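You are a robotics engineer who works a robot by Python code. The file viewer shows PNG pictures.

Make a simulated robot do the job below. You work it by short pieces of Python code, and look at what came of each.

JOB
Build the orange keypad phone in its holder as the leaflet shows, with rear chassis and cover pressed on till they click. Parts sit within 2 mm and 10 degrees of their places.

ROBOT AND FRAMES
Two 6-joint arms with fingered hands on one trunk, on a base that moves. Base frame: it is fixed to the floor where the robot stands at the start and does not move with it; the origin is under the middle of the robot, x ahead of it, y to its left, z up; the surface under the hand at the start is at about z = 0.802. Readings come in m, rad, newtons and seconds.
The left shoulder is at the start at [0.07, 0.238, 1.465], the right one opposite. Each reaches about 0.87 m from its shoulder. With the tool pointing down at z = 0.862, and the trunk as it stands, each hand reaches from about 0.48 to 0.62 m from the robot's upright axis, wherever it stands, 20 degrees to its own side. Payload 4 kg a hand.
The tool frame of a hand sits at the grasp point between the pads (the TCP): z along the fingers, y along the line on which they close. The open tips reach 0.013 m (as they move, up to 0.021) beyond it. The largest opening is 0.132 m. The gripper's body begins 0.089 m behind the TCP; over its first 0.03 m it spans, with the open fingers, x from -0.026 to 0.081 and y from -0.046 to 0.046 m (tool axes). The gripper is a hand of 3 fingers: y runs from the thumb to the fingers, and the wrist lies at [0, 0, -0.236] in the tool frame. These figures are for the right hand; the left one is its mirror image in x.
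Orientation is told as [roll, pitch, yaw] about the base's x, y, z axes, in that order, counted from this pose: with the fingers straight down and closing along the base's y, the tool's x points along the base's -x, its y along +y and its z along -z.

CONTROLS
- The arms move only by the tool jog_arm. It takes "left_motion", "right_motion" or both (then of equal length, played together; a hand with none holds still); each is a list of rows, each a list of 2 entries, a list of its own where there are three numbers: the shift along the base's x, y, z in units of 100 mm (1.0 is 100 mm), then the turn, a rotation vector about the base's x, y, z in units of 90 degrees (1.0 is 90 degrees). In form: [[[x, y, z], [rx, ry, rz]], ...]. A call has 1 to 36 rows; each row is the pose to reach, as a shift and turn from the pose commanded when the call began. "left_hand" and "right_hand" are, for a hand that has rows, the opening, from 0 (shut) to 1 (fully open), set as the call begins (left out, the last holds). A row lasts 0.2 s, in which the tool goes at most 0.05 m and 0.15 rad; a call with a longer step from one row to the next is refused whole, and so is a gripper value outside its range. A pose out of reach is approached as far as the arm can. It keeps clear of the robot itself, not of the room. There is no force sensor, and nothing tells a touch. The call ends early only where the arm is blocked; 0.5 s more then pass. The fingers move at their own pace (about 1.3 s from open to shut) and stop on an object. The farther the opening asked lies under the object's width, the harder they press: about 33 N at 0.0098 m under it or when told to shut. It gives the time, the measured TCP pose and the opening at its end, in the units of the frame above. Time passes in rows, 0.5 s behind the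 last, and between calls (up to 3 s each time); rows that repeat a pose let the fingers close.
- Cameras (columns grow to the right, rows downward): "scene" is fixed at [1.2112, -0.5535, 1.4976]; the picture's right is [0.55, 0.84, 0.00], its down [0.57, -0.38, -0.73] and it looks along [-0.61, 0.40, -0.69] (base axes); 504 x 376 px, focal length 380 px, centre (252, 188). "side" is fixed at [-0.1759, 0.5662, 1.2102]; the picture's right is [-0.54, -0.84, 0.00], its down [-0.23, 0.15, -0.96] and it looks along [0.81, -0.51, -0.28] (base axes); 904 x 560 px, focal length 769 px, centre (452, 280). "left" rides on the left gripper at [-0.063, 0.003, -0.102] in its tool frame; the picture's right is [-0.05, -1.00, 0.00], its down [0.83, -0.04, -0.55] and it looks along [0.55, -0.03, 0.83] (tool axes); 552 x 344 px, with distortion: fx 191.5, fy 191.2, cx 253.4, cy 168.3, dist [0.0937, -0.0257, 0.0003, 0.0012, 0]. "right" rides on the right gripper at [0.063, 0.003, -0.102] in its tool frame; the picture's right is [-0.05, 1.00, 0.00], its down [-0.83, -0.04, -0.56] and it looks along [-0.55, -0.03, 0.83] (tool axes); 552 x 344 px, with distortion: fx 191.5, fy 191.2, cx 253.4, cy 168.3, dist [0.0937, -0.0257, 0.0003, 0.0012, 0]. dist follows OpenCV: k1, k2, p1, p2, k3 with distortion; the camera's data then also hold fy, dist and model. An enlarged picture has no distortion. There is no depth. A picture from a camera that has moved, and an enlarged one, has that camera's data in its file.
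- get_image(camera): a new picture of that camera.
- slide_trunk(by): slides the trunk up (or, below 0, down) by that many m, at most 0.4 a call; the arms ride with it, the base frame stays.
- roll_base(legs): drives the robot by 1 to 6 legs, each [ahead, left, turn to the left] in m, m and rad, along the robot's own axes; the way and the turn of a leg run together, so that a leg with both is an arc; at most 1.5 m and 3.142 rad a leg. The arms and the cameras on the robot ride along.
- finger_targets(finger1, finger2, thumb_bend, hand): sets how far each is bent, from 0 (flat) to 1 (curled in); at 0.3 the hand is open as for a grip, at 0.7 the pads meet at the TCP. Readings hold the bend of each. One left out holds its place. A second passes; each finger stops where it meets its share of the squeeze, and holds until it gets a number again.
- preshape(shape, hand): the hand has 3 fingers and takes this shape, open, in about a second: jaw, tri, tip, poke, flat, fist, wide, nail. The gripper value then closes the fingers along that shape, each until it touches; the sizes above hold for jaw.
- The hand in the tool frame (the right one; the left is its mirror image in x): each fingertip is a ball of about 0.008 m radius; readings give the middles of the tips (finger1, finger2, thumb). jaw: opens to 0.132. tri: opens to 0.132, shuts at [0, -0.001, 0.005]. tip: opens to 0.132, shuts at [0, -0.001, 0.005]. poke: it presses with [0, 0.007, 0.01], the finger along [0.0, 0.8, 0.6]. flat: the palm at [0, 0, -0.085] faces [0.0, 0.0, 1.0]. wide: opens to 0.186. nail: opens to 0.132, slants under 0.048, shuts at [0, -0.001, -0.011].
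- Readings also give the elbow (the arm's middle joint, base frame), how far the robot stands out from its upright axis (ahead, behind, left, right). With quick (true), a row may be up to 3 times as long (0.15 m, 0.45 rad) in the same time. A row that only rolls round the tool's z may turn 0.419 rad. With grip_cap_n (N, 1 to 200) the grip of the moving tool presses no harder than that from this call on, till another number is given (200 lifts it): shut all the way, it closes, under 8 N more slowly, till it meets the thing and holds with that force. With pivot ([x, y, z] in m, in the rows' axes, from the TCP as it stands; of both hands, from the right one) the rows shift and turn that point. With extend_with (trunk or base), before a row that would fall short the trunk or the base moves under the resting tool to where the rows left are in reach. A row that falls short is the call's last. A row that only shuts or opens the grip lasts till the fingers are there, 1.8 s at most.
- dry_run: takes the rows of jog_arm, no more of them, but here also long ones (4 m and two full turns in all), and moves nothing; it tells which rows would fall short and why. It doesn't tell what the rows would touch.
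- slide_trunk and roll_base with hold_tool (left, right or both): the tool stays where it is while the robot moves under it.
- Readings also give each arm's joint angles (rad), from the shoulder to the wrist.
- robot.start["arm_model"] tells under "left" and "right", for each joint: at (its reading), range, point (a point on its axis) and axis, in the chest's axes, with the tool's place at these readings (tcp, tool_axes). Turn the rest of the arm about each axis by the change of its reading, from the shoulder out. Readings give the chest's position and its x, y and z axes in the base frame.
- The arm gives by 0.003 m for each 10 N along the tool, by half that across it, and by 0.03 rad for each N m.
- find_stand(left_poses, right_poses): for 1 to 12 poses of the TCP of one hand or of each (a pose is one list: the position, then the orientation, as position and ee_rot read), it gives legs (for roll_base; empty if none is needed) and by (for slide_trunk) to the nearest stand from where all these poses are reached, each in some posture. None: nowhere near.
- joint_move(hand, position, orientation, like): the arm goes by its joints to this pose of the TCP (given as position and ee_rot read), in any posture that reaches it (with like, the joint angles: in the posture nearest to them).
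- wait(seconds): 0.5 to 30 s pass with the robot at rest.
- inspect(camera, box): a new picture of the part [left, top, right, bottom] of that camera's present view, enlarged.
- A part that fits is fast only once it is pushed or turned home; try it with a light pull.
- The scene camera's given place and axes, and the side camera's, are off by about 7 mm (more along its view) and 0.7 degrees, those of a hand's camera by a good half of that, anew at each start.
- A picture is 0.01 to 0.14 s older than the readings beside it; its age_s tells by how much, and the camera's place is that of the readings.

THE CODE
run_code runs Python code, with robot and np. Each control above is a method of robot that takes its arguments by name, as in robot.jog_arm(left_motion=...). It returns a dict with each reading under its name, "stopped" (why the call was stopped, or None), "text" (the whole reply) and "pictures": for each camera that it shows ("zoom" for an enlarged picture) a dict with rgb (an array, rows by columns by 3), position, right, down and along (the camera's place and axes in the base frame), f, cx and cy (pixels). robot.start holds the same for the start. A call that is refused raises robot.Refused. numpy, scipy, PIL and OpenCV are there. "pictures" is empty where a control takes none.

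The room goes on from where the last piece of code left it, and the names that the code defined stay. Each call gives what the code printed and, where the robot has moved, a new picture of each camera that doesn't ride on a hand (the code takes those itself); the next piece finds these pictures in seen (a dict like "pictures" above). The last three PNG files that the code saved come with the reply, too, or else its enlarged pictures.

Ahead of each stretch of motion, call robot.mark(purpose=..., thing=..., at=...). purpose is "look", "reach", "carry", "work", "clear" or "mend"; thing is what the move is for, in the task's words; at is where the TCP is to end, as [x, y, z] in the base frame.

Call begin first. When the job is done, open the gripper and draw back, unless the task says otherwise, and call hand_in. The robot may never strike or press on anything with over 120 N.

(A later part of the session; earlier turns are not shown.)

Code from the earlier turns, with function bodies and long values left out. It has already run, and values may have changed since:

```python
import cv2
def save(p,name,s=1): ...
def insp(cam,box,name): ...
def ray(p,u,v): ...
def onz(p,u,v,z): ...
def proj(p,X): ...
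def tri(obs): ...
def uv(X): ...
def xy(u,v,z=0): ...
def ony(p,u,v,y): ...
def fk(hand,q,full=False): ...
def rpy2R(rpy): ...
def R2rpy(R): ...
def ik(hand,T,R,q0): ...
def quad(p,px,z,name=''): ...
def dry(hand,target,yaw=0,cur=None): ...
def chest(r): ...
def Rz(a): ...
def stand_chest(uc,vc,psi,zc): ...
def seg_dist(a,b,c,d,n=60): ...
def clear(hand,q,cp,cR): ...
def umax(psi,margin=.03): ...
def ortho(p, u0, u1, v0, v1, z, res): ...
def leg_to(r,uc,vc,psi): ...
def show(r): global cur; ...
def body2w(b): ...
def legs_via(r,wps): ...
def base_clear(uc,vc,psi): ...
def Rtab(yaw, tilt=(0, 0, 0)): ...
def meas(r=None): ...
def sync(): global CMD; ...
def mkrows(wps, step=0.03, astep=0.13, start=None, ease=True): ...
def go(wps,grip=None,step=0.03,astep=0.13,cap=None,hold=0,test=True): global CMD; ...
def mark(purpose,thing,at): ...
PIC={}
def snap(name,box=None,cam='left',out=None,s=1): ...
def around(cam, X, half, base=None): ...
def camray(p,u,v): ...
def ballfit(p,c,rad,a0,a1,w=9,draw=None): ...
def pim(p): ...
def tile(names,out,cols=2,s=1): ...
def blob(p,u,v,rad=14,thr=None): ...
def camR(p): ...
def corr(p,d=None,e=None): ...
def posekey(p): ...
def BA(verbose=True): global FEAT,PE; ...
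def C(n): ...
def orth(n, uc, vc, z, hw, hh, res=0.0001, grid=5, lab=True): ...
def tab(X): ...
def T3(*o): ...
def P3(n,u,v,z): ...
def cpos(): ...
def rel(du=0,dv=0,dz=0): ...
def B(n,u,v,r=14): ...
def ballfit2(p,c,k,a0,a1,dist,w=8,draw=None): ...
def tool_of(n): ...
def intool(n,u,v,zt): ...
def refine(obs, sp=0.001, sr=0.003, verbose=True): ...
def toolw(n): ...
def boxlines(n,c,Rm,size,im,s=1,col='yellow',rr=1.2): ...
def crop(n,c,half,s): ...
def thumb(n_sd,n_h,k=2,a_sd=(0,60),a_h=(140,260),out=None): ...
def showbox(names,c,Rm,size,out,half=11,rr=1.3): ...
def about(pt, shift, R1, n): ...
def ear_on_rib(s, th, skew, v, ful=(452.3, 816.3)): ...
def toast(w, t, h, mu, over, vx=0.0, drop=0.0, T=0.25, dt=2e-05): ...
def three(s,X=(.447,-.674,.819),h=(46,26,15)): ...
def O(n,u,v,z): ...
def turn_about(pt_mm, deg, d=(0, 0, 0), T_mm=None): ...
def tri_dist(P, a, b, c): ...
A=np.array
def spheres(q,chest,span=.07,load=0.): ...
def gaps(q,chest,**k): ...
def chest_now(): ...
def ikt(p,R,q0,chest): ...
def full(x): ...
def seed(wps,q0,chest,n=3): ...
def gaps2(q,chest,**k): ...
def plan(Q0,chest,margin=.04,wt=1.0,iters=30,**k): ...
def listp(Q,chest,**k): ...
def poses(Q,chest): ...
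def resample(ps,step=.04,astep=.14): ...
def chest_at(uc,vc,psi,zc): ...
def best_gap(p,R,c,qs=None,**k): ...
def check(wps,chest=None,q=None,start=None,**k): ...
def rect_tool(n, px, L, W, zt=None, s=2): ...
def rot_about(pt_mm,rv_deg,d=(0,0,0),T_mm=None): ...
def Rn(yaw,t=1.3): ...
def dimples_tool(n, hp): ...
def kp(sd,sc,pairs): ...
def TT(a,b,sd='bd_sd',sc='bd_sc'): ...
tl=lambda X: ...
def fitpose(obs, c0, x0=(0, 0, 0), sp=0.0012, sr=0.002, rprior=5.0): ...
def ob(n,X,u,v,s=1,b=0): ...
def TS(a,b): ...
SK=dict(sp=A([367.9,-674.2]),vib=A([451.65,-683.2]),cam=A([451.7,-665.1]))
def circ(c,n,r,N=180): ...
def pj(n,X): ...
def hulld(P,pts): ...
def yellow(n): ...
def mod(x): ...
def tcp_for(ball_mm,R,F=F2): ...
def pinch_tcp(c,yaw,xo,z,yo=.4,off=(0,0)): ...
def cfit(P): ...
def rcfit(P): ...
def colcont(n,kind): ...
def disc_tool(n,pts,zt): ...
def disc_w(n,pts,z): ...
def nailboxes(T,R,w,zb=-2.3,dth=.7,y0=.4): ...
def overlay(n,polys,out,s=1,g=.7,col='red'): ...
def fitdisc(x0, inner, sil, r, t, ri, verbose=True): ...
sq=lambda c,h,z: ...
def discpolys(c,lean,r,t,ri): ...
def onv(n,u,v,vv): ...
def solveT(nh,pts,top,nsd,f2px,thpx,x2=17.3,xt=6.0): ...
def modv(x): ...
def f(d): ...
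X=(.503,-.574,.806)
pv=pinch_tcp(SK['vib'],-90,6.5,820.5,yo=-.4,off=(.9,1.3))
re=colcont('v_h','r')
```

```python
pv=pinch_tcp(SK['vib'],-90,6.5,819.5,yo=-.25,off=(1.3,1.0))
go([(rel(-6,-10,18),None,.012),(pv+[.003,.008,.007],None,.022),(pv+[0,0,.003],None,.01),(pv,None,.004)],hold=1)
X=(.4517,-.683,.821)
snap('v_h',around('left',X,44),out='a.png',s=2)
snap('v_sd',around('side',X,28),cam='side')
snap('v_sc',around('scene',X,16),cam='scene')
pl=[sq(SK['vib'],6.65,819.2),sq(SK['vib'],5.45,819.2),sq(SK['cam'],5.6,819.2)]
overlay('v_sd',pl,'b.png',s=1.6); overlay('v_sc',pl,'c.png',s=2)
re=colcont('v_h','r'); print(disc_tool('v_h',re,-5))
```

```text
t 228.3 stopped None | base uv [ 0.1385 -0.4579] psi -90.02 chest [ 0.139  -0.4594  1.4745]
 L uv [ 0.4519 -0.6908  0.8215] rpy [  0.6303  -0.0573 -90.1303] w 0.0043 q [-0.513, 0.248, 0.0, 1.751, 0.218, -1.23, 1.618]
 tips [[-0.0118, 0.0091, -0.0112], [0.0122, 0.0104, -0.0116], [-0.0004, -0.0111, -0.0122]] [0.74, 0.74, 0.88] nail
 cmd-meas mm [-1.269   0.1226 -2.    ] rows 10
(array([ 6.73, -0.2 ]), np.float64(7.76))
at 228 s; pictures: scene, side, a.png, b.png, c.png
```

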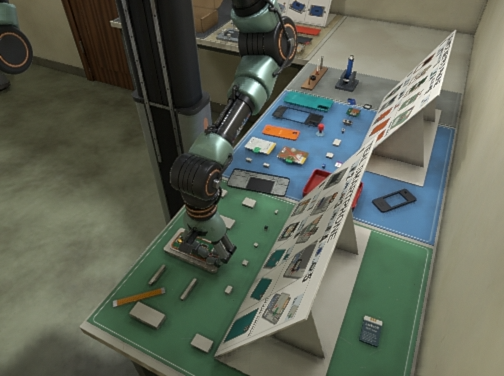

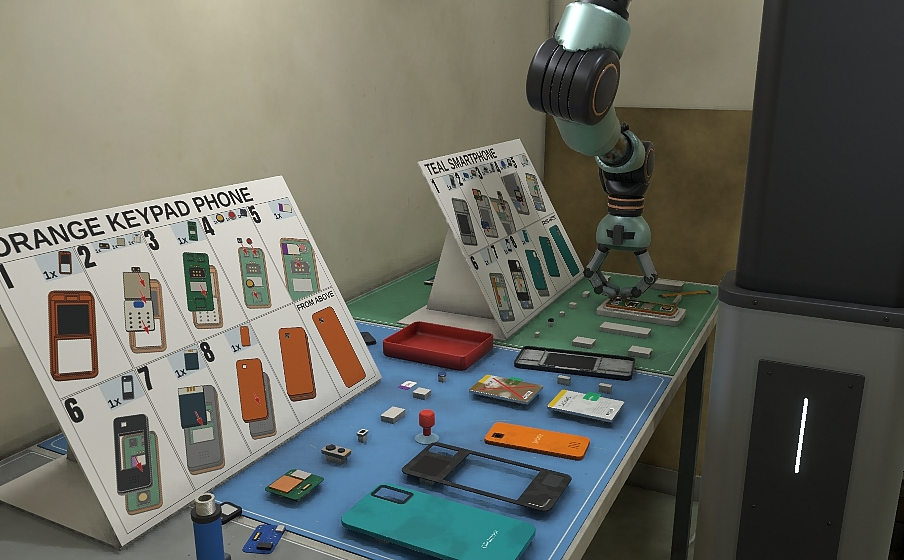

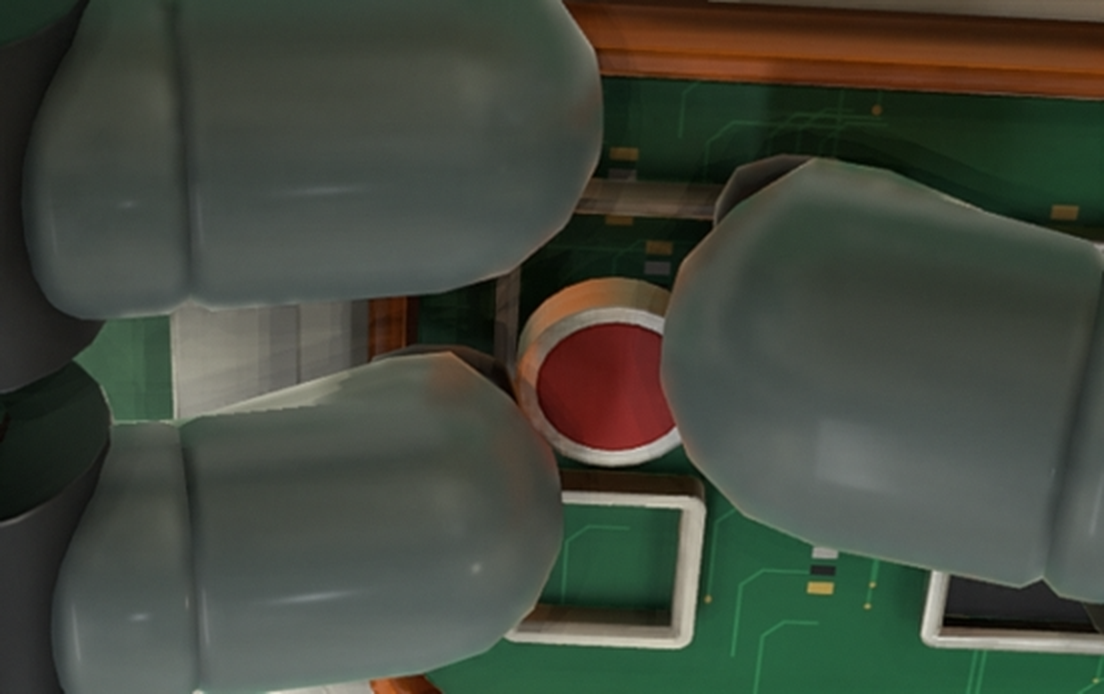

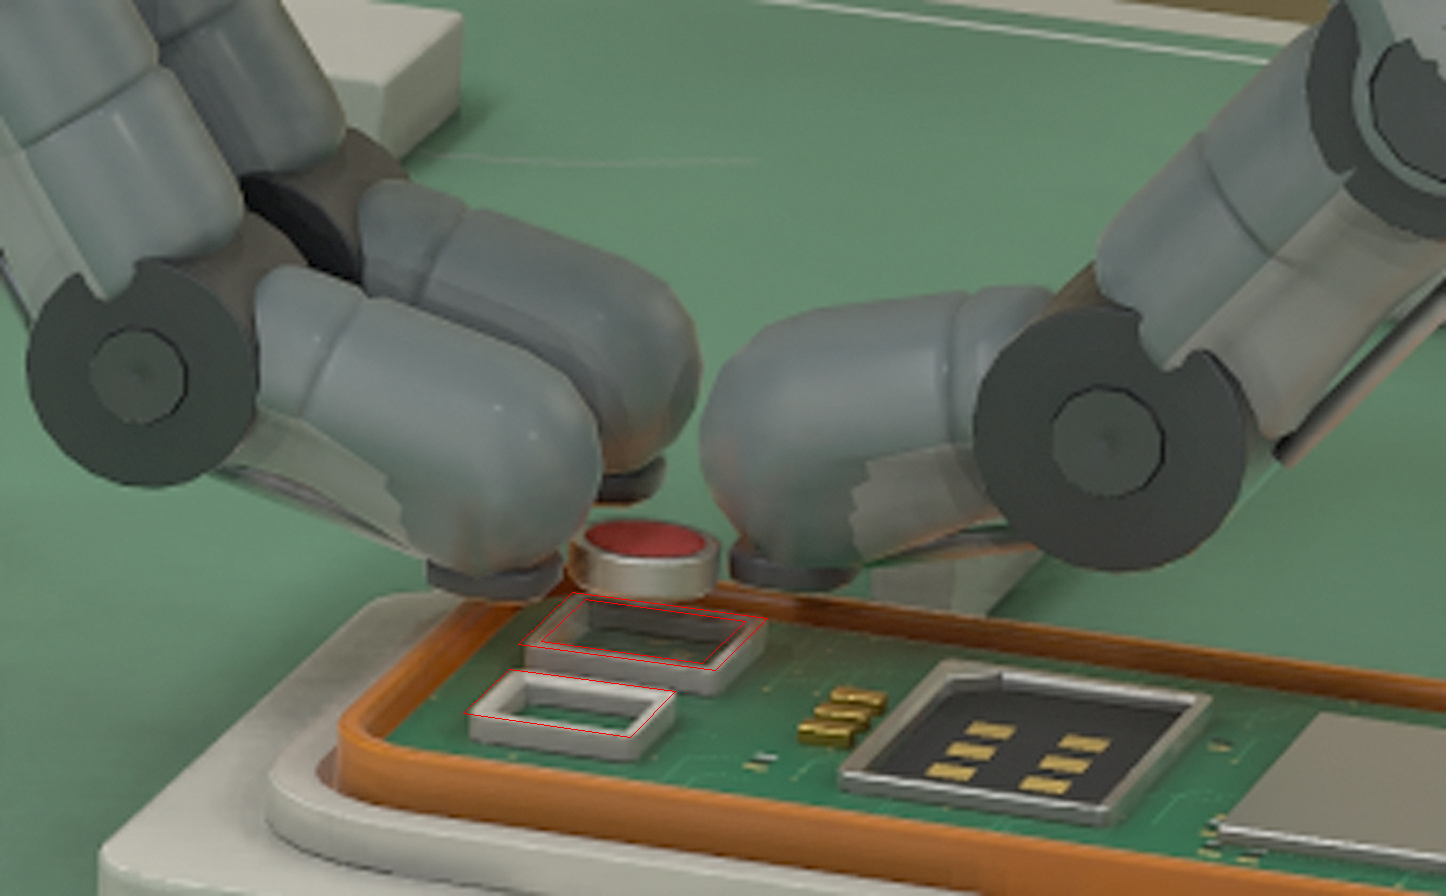

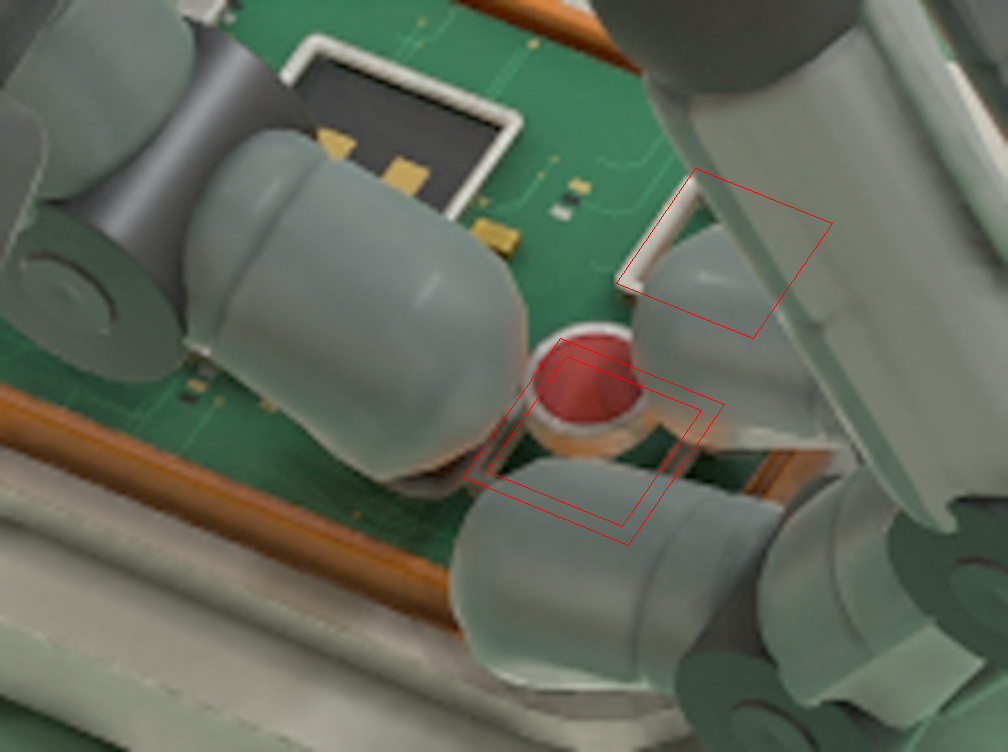

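```python
def redc(n,occl=False):
    im=PIC[n]['rgb'].astype(float); m=((im[...,0]>im[...,1]*1.7+10)&(im[...,1]<im[...,2]*1.35+6)).astype('uint8')
    m=cv2.morphologyEx(m,cv2.MORPH_OPEN,np.ones((5,5),'uint8'))
    cs,_=cv2.findContours(m,cv2.RETR_EXTERNAL,cv2.CHAIN_APPROX_NONE); return max(cs,key=cv2.contourArea)[:,0]+.5
def tri_disc(nsd,nsc,cont=redc):
    a,b=cont(nsd),cont(nsc); z=822.
    for i in range(3):
        ca,Da=disc_w(nsd,a,z); cb,Db=disc_w(nsc,b,z)
        Xt,e=T3(O(nsd,*ca,z),O(nsc,*cb,z)); z=Xt[2]
    print(Xt,e,Da,Db); return Xt
xt=tri_disc('v_sd','v_sc')
pl=discpolys(xt,(0,0),5,3,3.9); a=overlay('v_sd',pl,None,s=1); b=overlay('v_sc',pl,None,s=2); tile([a,b],'a.png')
```

```text
[ 451.78 -682.7   825.76] [0.04 0.04] 7.91 7.58
a.png tile size 1008 752
at 228 s; pictures: none, as the robot has not moved
```

```python
go([(rel(-.15,-.45,-3.2),None)],hold=1)
snap('v_h',around('left',X,44),out='a.png',s=2)
snap('v_sd',around('side',X,28),cam='side'); snap('v_sc',around('scene',X,16),cam='scene')
xt=tri_disc('v_sd','v_sc')
pl=discpolys(xt,(0,0),5,3,3.9)+[sq(SK['vib'],5.45,819.2)]; overlay('v_sd',pl,'b.png',s=1.6); overlay('v_sc',pl,'c.png',s=2)
```

```text
t 228.8 stopped None | base uv [ 0.1385 -0.4579] psi -90.02 chest [ 0.1388 -0.4585  1.4755]
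 L uv [ 0.4512 -0.6904  0.8181] rpy [  0.6303  -0.0573 -90.1303] w 0.0045 q [-0.51, 0.244, 0.0, 1.738, 0.216, -1.223, 1.616]
 tips [[-0.0119, 0.0086, -0.0127], [0.0122, 0.0104, -0.0116], [-0.0004, -0.0111, -0.0122]] [0.74, 0.74, 0.88] nail
 cmd-meas mm [-0.7305 -0.7346 -1.8   ] rows 2
[ 451.62 -682.63  823.08] [0.04 0.04] 8.06 7.55
at 229 s; pictures: scene, side, a.png, b.png, c.png
```

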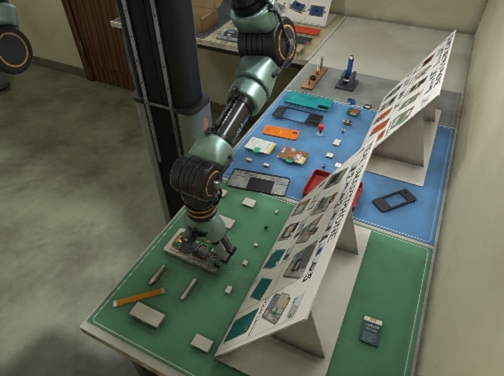

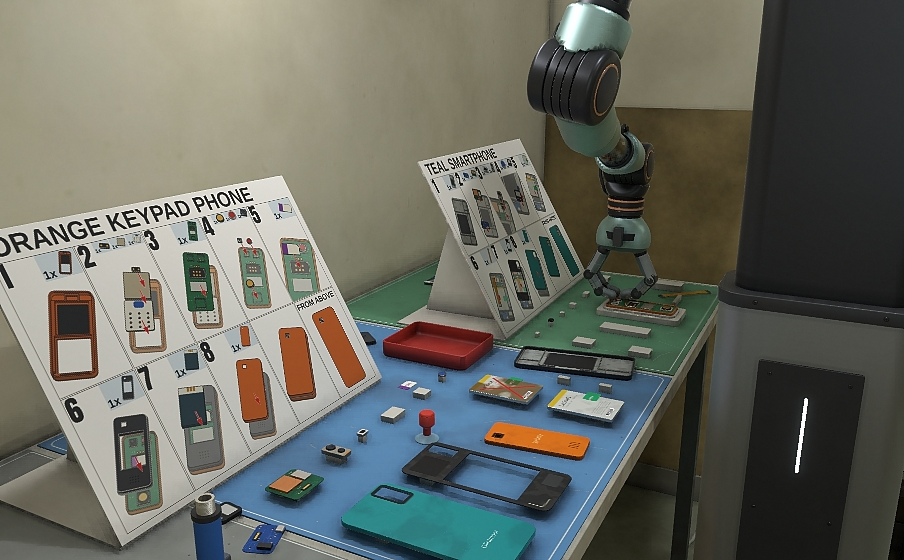

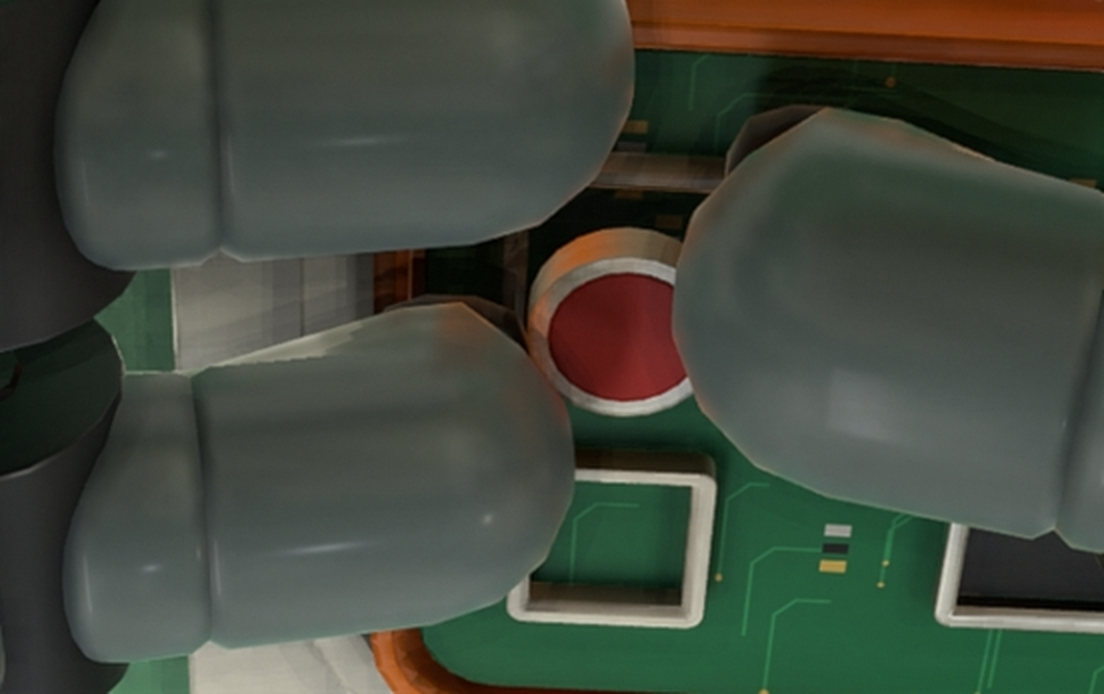

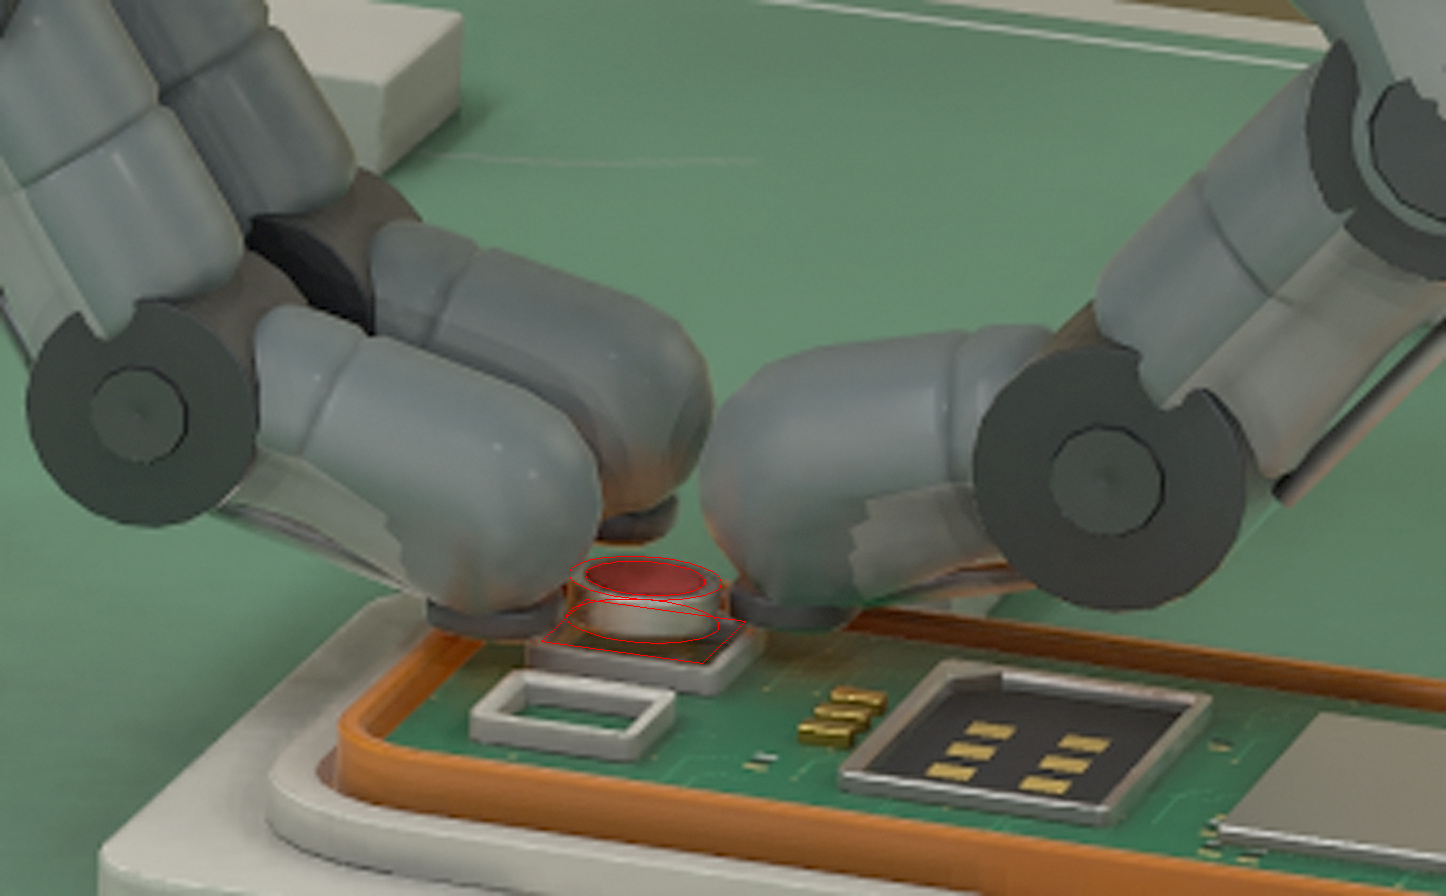

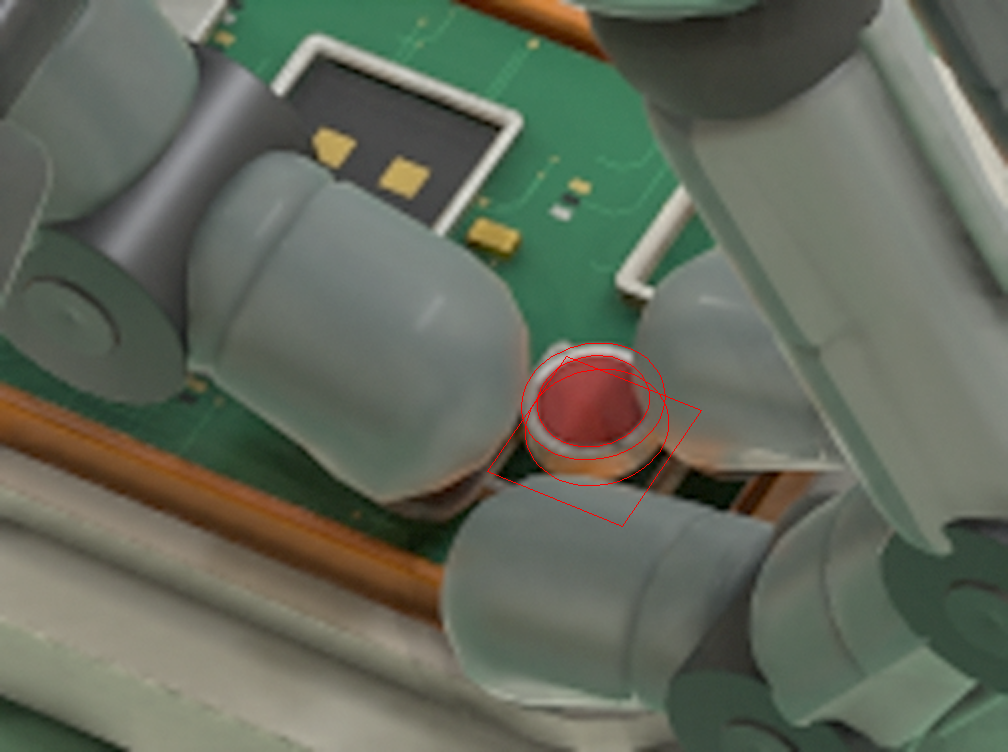

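```python
cx,cy=SK['cam']
refine([('v_h',(cx-4.4,cy-4.4,819.2),692/2,487/2),('v_h',(cx-4.4,cy+4.4,819.2),681/2,606/2),('v_h',(cx+4.4,cy+4.4,819.2),527/2,600/2)])
print('vib socket inner -v wall',P3('v_h',650/2,190/2,.8192).round(2),'outer',P3('v_h',650/2,171/2,.8192).round(2),' +u wall',P3('v_h',529/2,250/2,.8192).round(2))
re=colcont('v_h','r')
for z in (822.8,823.1,823.4): print(z,disc_w('v_h',re,z))
print('bottom -v extreme',P3('v_h',620/2,228/2,.8201).round(2))
pl=discpolys(xt,(0,0),5,3,3.9)+[sq(SK['vib'],5.45,819.2),sq(SK['vib'],6.65,819.2),sq(SK['cam'],5.6,819.2),sq(SK['cam'],4.4,819.2)]; overlay('v_h',pl,'a.png',s=2)
```

```text
pose fix [0.77 1.16 1.35] [ 0.03 -0.   -0.01] res [ 0.1 -0.5 -0.   0.5 -0.2  0.2]
vib socket inner -v wall [ 450.83 -688.45  819.2 ] outer [ 450.9  -689.58  819.2 ]  +u wall [ 456.82 -684.51  819.2 ]
822.8 (array([ 451.73, -681.75]), np.float64(7.79))
823.1 (array([ 451.74, -681.96]), np.float64(7.77))
823.4 (array([ 451.75, -682.17]), np.float64(7.74))
bottom -v extreme [ 452.25 -686.67  820.1 ]
at 229 s; pictures: a.png
```

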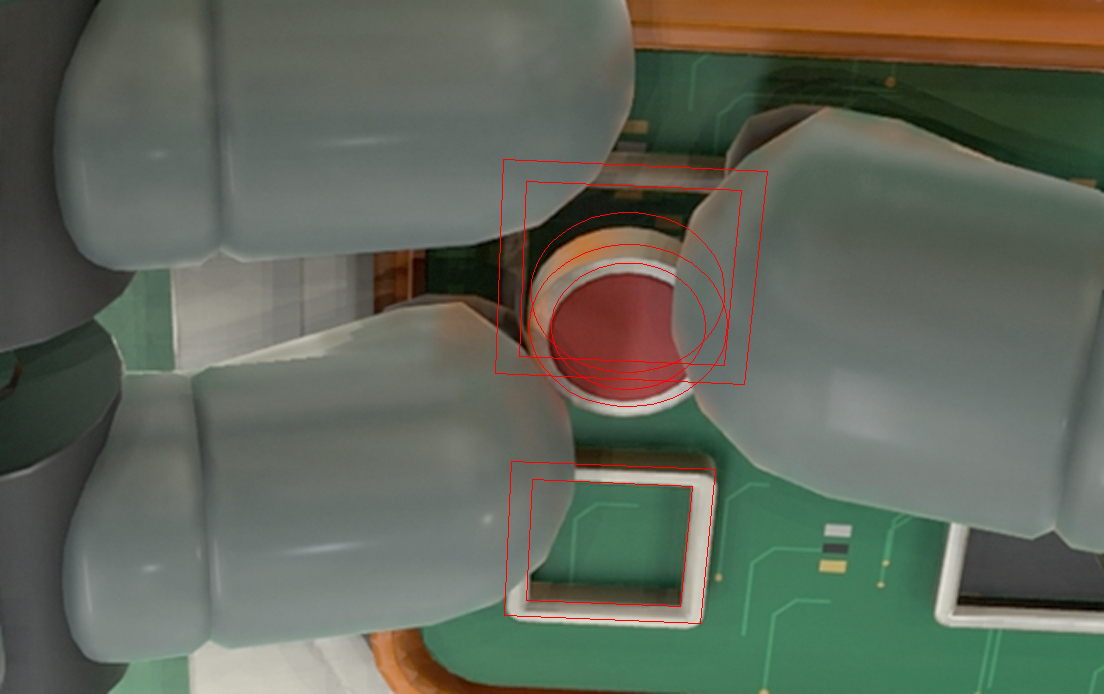

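```python
go([(rel(-.25,-1.15,-.6),None)],hold=1)
snap('v_h',around('left',X,44),out='a.png',s=2)
snap('v_sd',around('side',X,28),cam='side'); snap('v_sc',around('scene',X,16),cam='scene')
xt=tri_disc('v_sd','v_sc')
pl=discpolys(xt,(0,0),5,3,3.9)+[sq(SK['vib'],5.45,819.2)]; overlay('v_sd',pl,'b.png',s=1.6); overlay('v_sc',pl,'c.png',s=2)
```

```text
t 229.5 stopped None | base uv [ 0.1385 -0.4579] psi -90.02 chest [ 0.1389 -0.4586  1.4755]
 L uv [ 0.4516 -0.691   0.8164] rpy [  0.6303  -0.0573 -90.1303] w 0.0045 q [-0.504, 0.241, 0.0, 1.735, 0.213, -1.223, 1.614]
 tips [[-0.0119, 0.0086, -0.0127], [0.0122, 0.0104, -0.0116], [-0.0004, -0.0111, -0.0122]] [0.74, 0.74, 0.88] nail
 cmd-meas mm [-1.4303 -1.2701 -0.7   ] rows 2
[ 451.46 -683.87  821.9 ] [0.12 0.12] 7.99 7.54
at 230 s; pictures: scene, side, a.png, b.png, c.png
```

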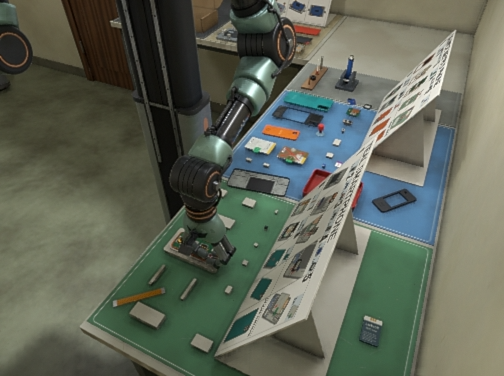

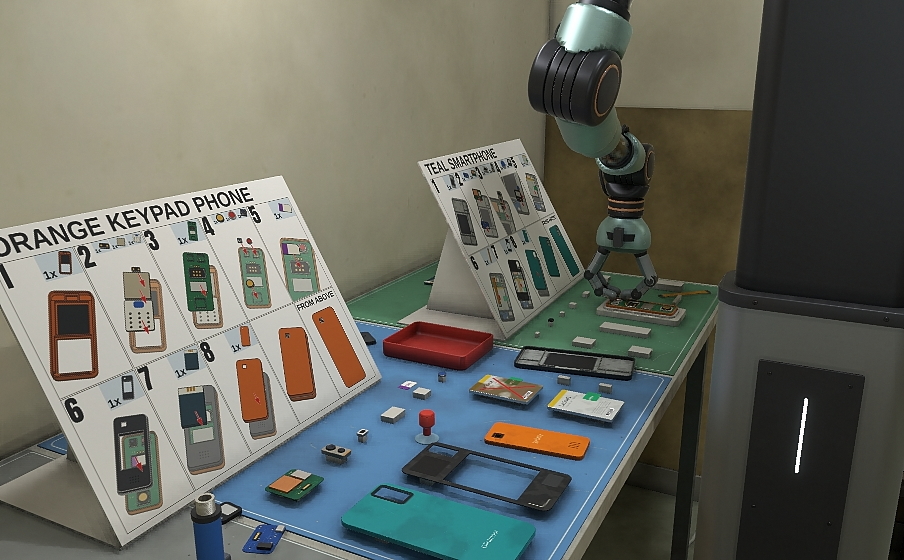

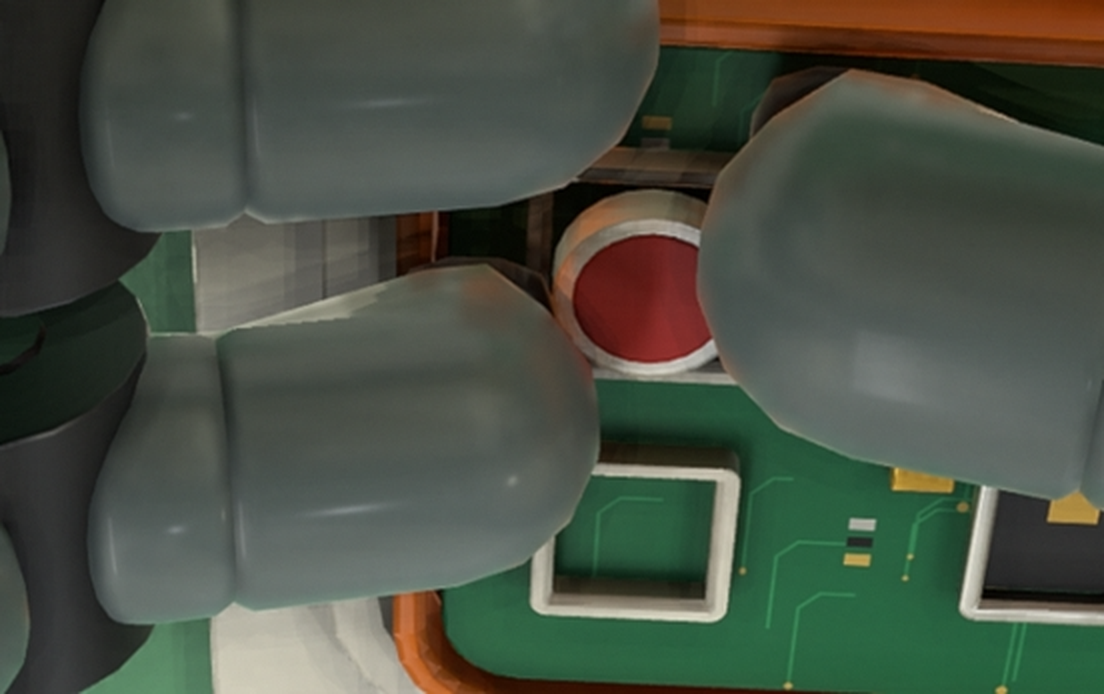

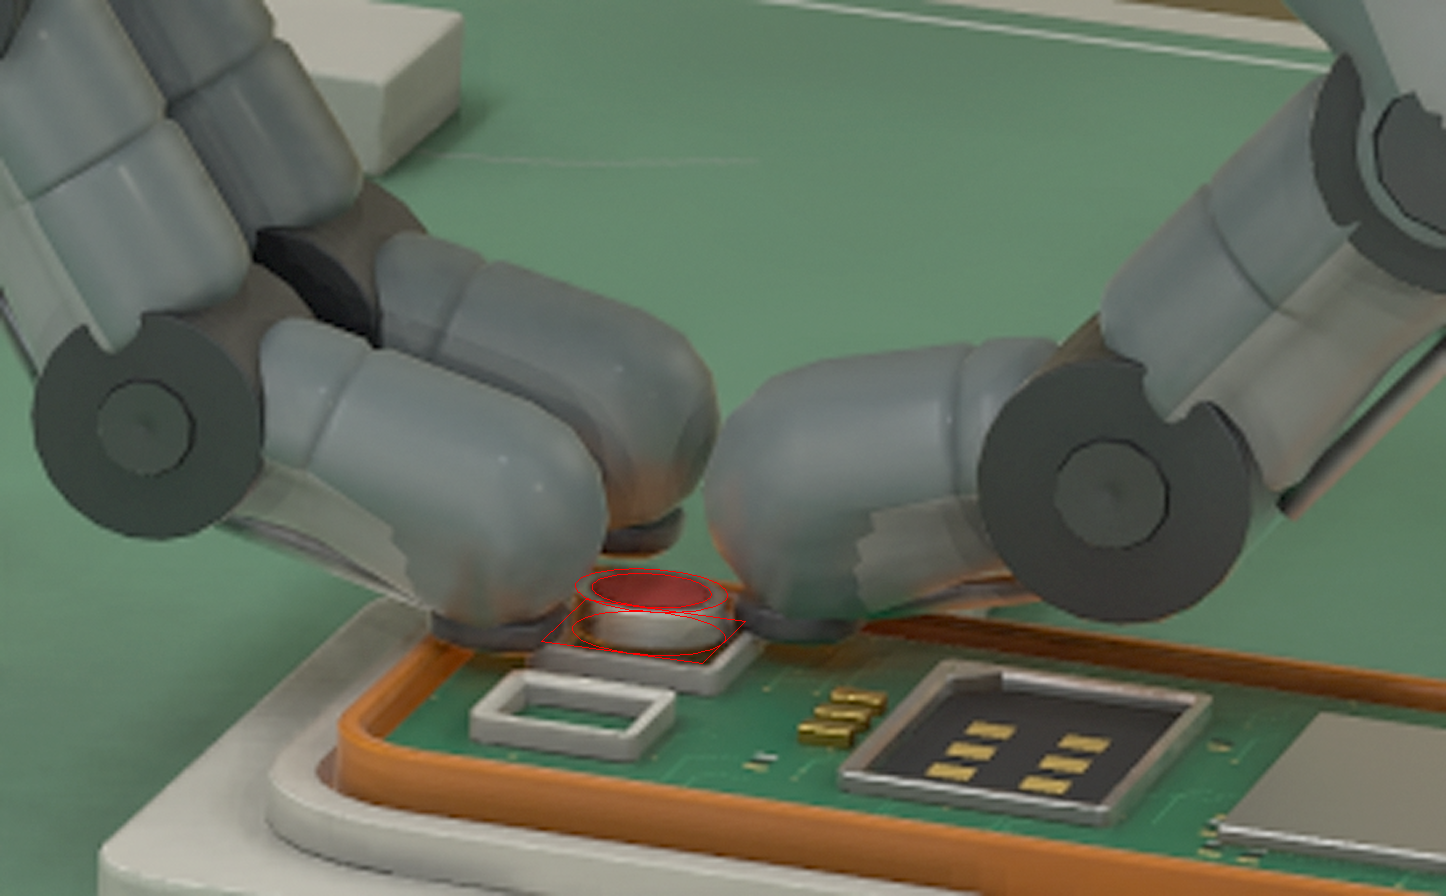

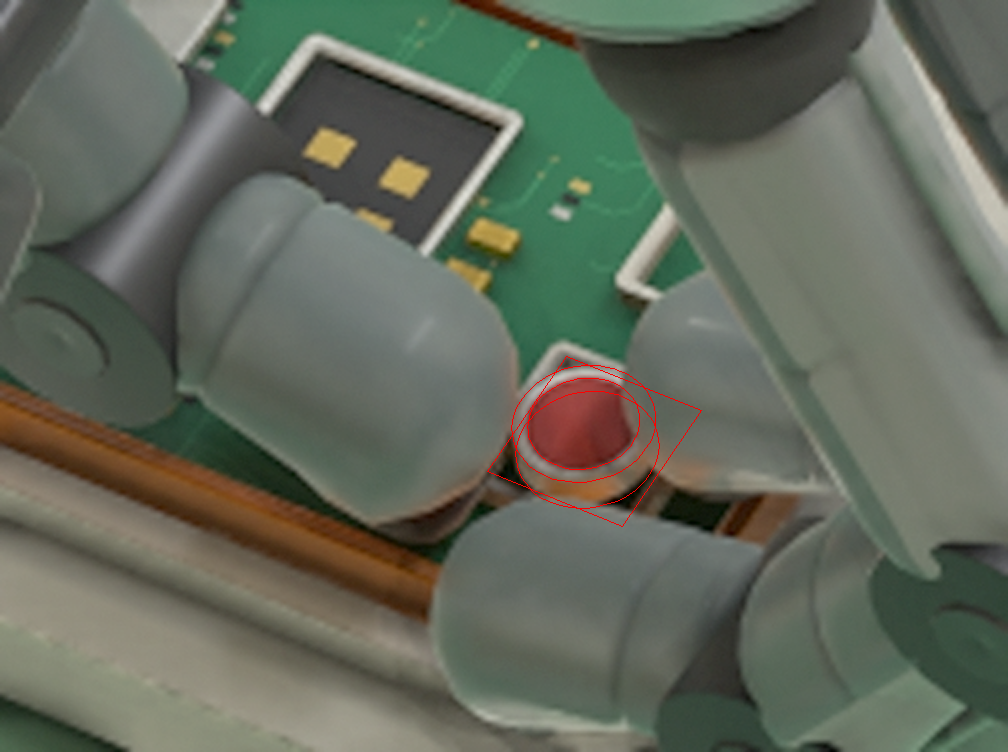

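```python
go([(rel(0,.1,-.5),None)],hold=0)
mark('clear','red vibrator',rel(0,0,16))
go([(rel(0,0,.1),None)],grip=.07,hold=2)
go([(rel(0,0,6),None,.006),(rel(4,4,16),None,.012)],hold=1)
snap('v_h',around('left',X,44),out='a.png',s=2)
snap('v_sd',around('side',X,28),cam='side'); snap('v_sc',around('scene',X,16),cam='scene')
pl=discpolys([451.5,-683.3,820.2],(0,0),5,3,3.9)[:1]; overlay('v_sd',pl,'b.png',s=1.6); overlay('v_sc',pl,'c.png',s=2)
```

```text
t 229.8 stopped None | base uv [ 0.1385 -0.4579] psi -90.02 chest [ 0.1388 -0.4585  1.4755]
 L uv [ 0.4516 -0.6911  0.8165] rpy [  0.6303  -0.0573 -90.1303] w 0.0045 q [-0.504, 0.241, 0.0, 1.735, 0.213, -1.223, 1.614]
 tips [[-0.0119, 0.0086, -0.0127], [0.0122, 0.0104, -0.0116], [-0.0004, -0.0111, -0.0122]] [0.74, 0.74, 0.88] nail
 cmd-meas mm [-1.3794 -1.084  -1.3   ] rows 1
t 231.0 stopped None | base uv [ 0.1385 -0.4579] psi -90.02 chest [ 0.1388 -0.4585  1.4755]
 L uv [ 0.4518 -0.691   0.8165] rpy [  0.6303  -0.0573 -90.1303] w 0.0084 q [-0.504, 0.241, 0.0, 1.735, 0.213, -1.223, 1.614]
 tips [[-0.0117, 0.0123, -0.0111], [0.0115, 0.013, -0.0113], [0.0, -0.0139, -0.0124]] [0.73, 0.72, 0.57] nail
 cmd-meas mm [-1.5672 -1.2052 -1.2   ] rows 3
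t 232.1 stopped None | base uv [ 0.1385 -0.4579] psi -90.02 chest [ 0.1387 -0.4587  1.4755]
 L uv [ 0.456  -0.6871  0.8319] rpy [  0.6303  -0.0573 -90.1303] w 0.0084 q [-0.536, 0.276, 0.0, 1.799, 0.237, -1.253, 1.637]
 tips [[-0.0117, 0.0123, -0.0111], [0.0115, 0.013, -0.0113], [0.0, -0.0139, -0.0124]] [0.73, 0.72, 0.57] nail
 cmd-meas mm [-1.8302 -1.0739 -0.6   ] rows 3
at 232 s; pictures: scene, side, a.png, b.png, c.png
```

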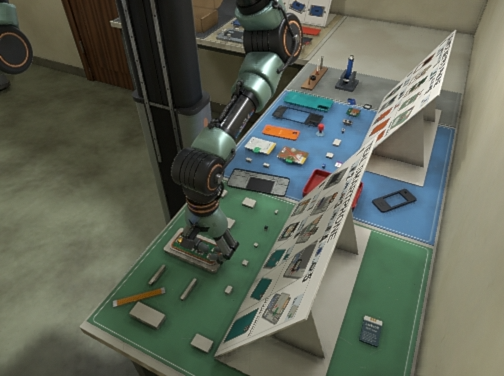

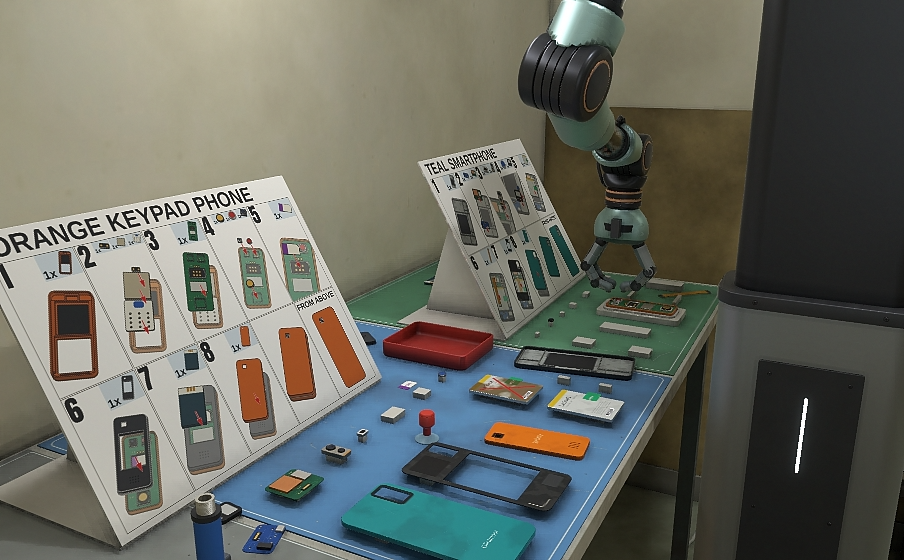

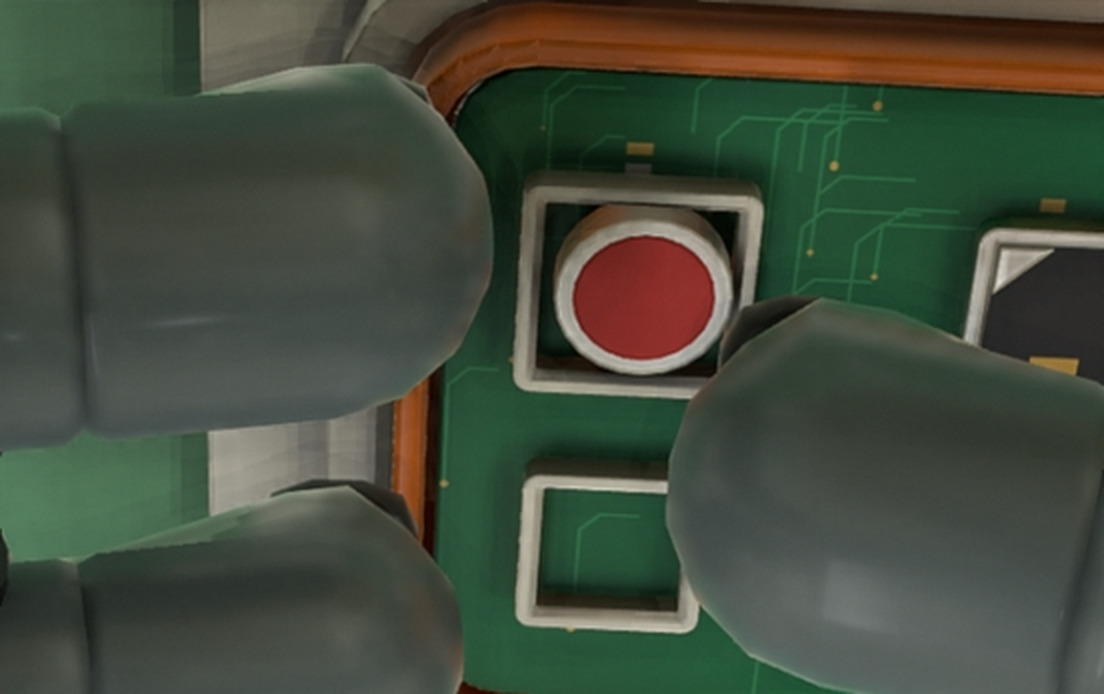

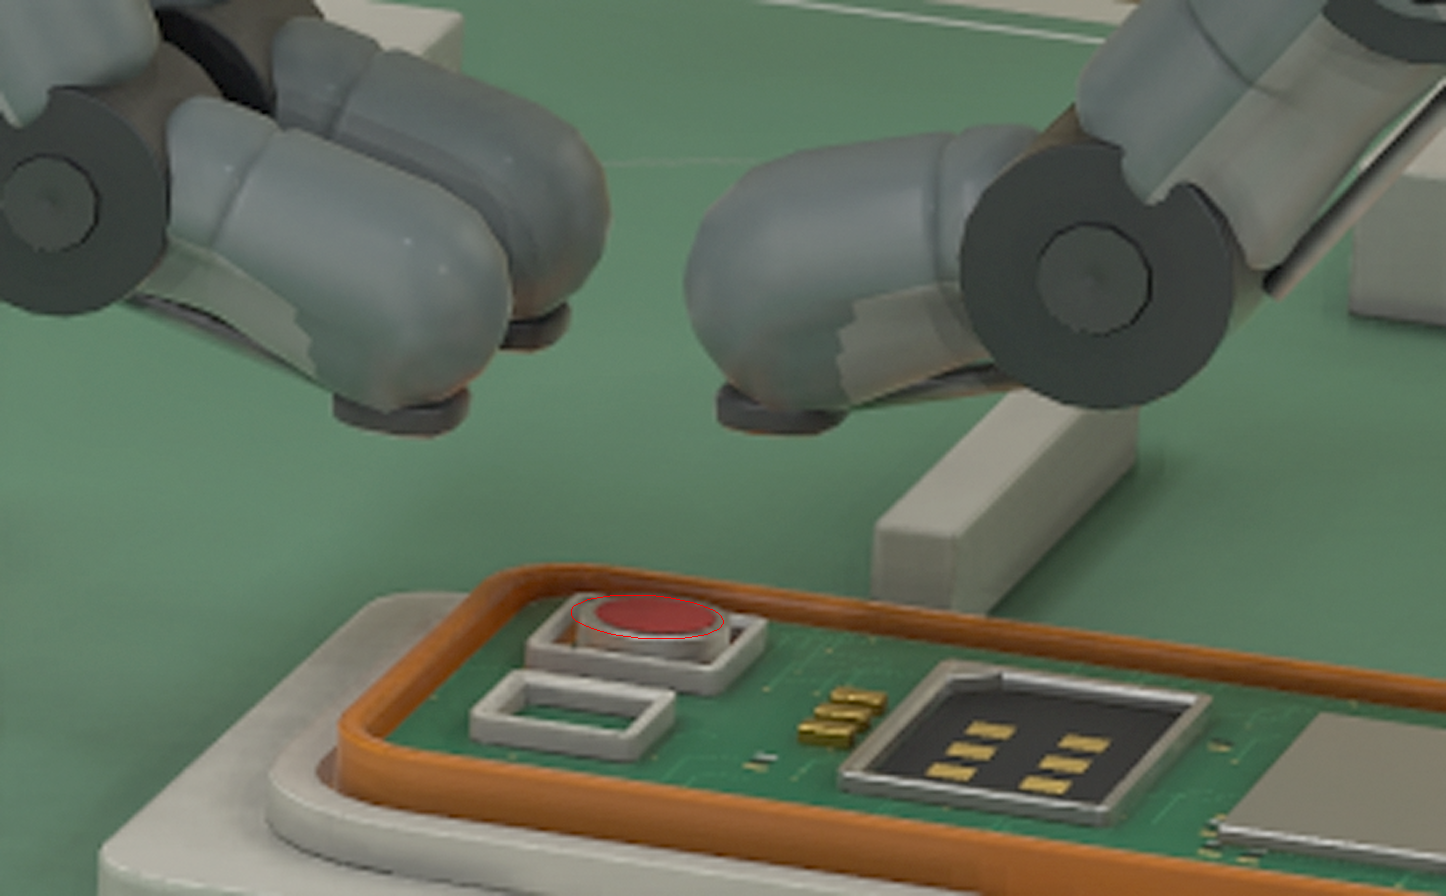

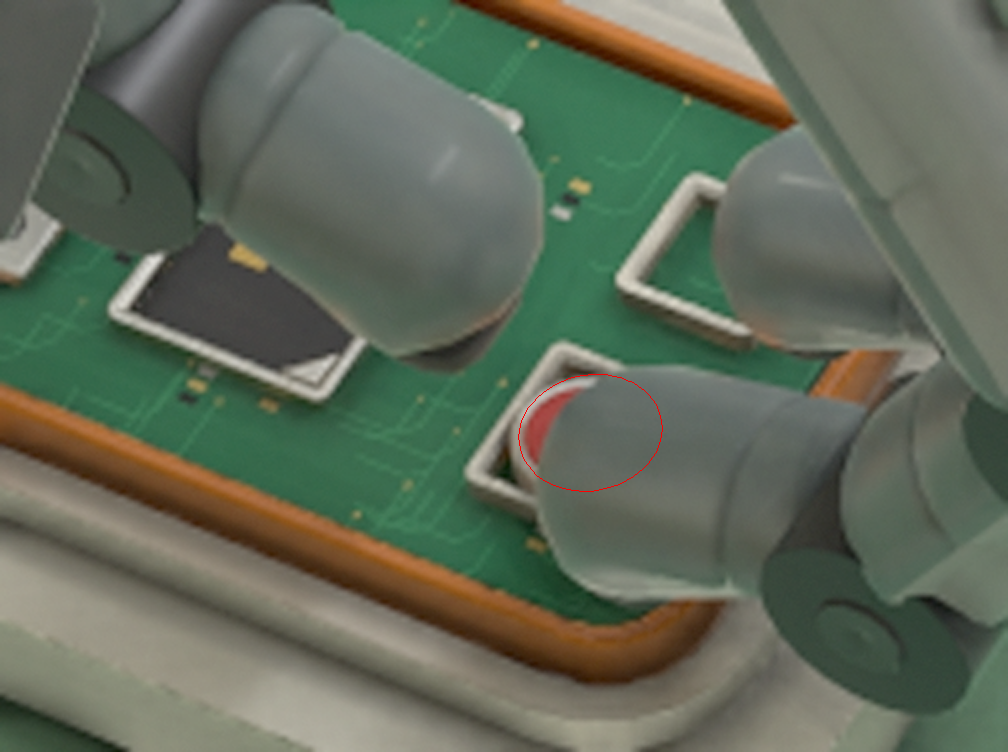

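```python
X=(.5243,-.5503,.812)
snap('c_sd',around('side',X,28),cam='side'); snap('c_sc',around('scene',X,16),cam='scene')
pl=[sq((524.3,-550.3),4,813.5),sq((524.3,-550.3),4,809.9),circ([524.3,-550.3,814.7],[0,0,1],2.8,30)]
a=overlay('c_sd',pl,None,s=3).crop((1056,600,1656,1100)); b=overlay('c_sc',pl,None,s=6).crop((1212,880,1812,1380)); c=orth('c_sc',.5243,-.5503,.8135,.010,.010,res=.00004)
tile([a,b,c],'a.png',cols=3)
```

```text
a.png tile size 600 500
at 232 s; pictures: a.png
```

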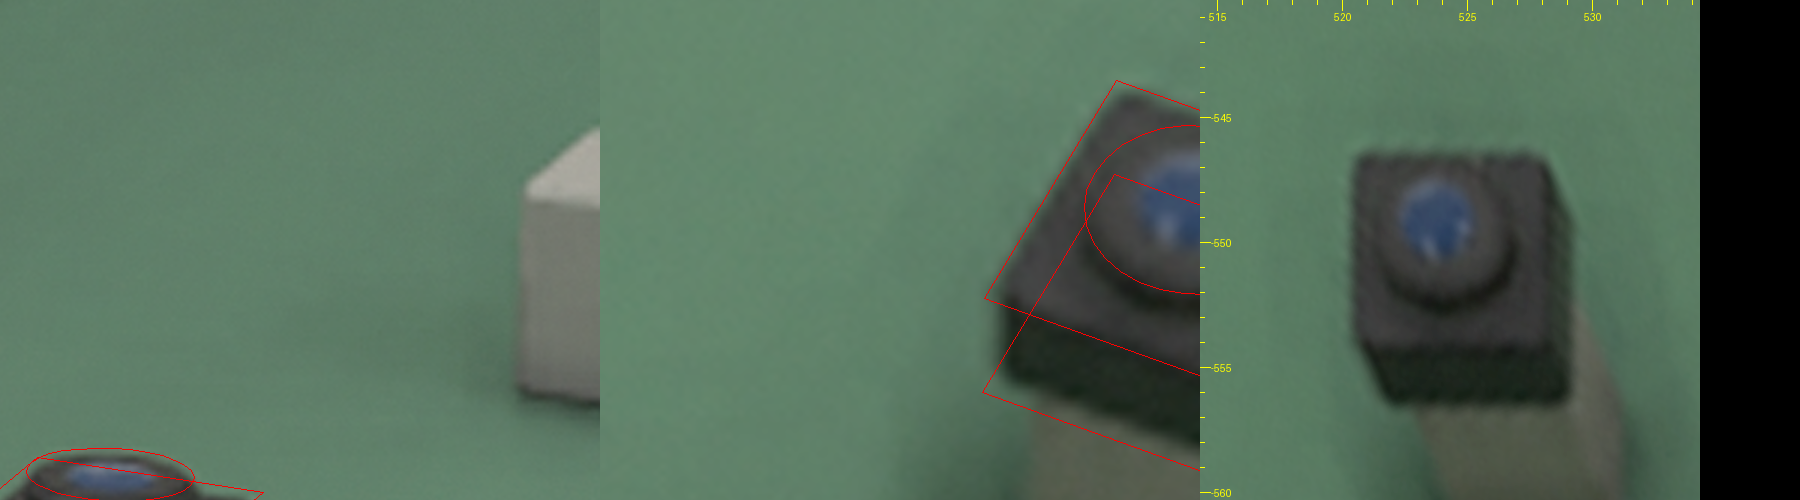

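```python
def crop_at(n,polys,Xmm,s,hw=300,hh=250):
    u,v=pj(n,Xmm)[0]*s; return overlay(n,polys,None,s=s).crop((int(u-hw),int(v-hh),int(u+hw),int(v+hh)))
CM=A([524.35,-550.3])
pl=[sq(CM,3.9,813.2),sq(CM,3.9,810),circ([*CM,814.4],[0,0,1],2.7,30)]
tile([crop_at('c_sd',pl,[*CM,812],4),crop_at('c_sc',pl,[*CM,812],5)],'a.png',cols=2)
```

```text
a.png tile size 600 500
at 232 s; pictures: a.png
```

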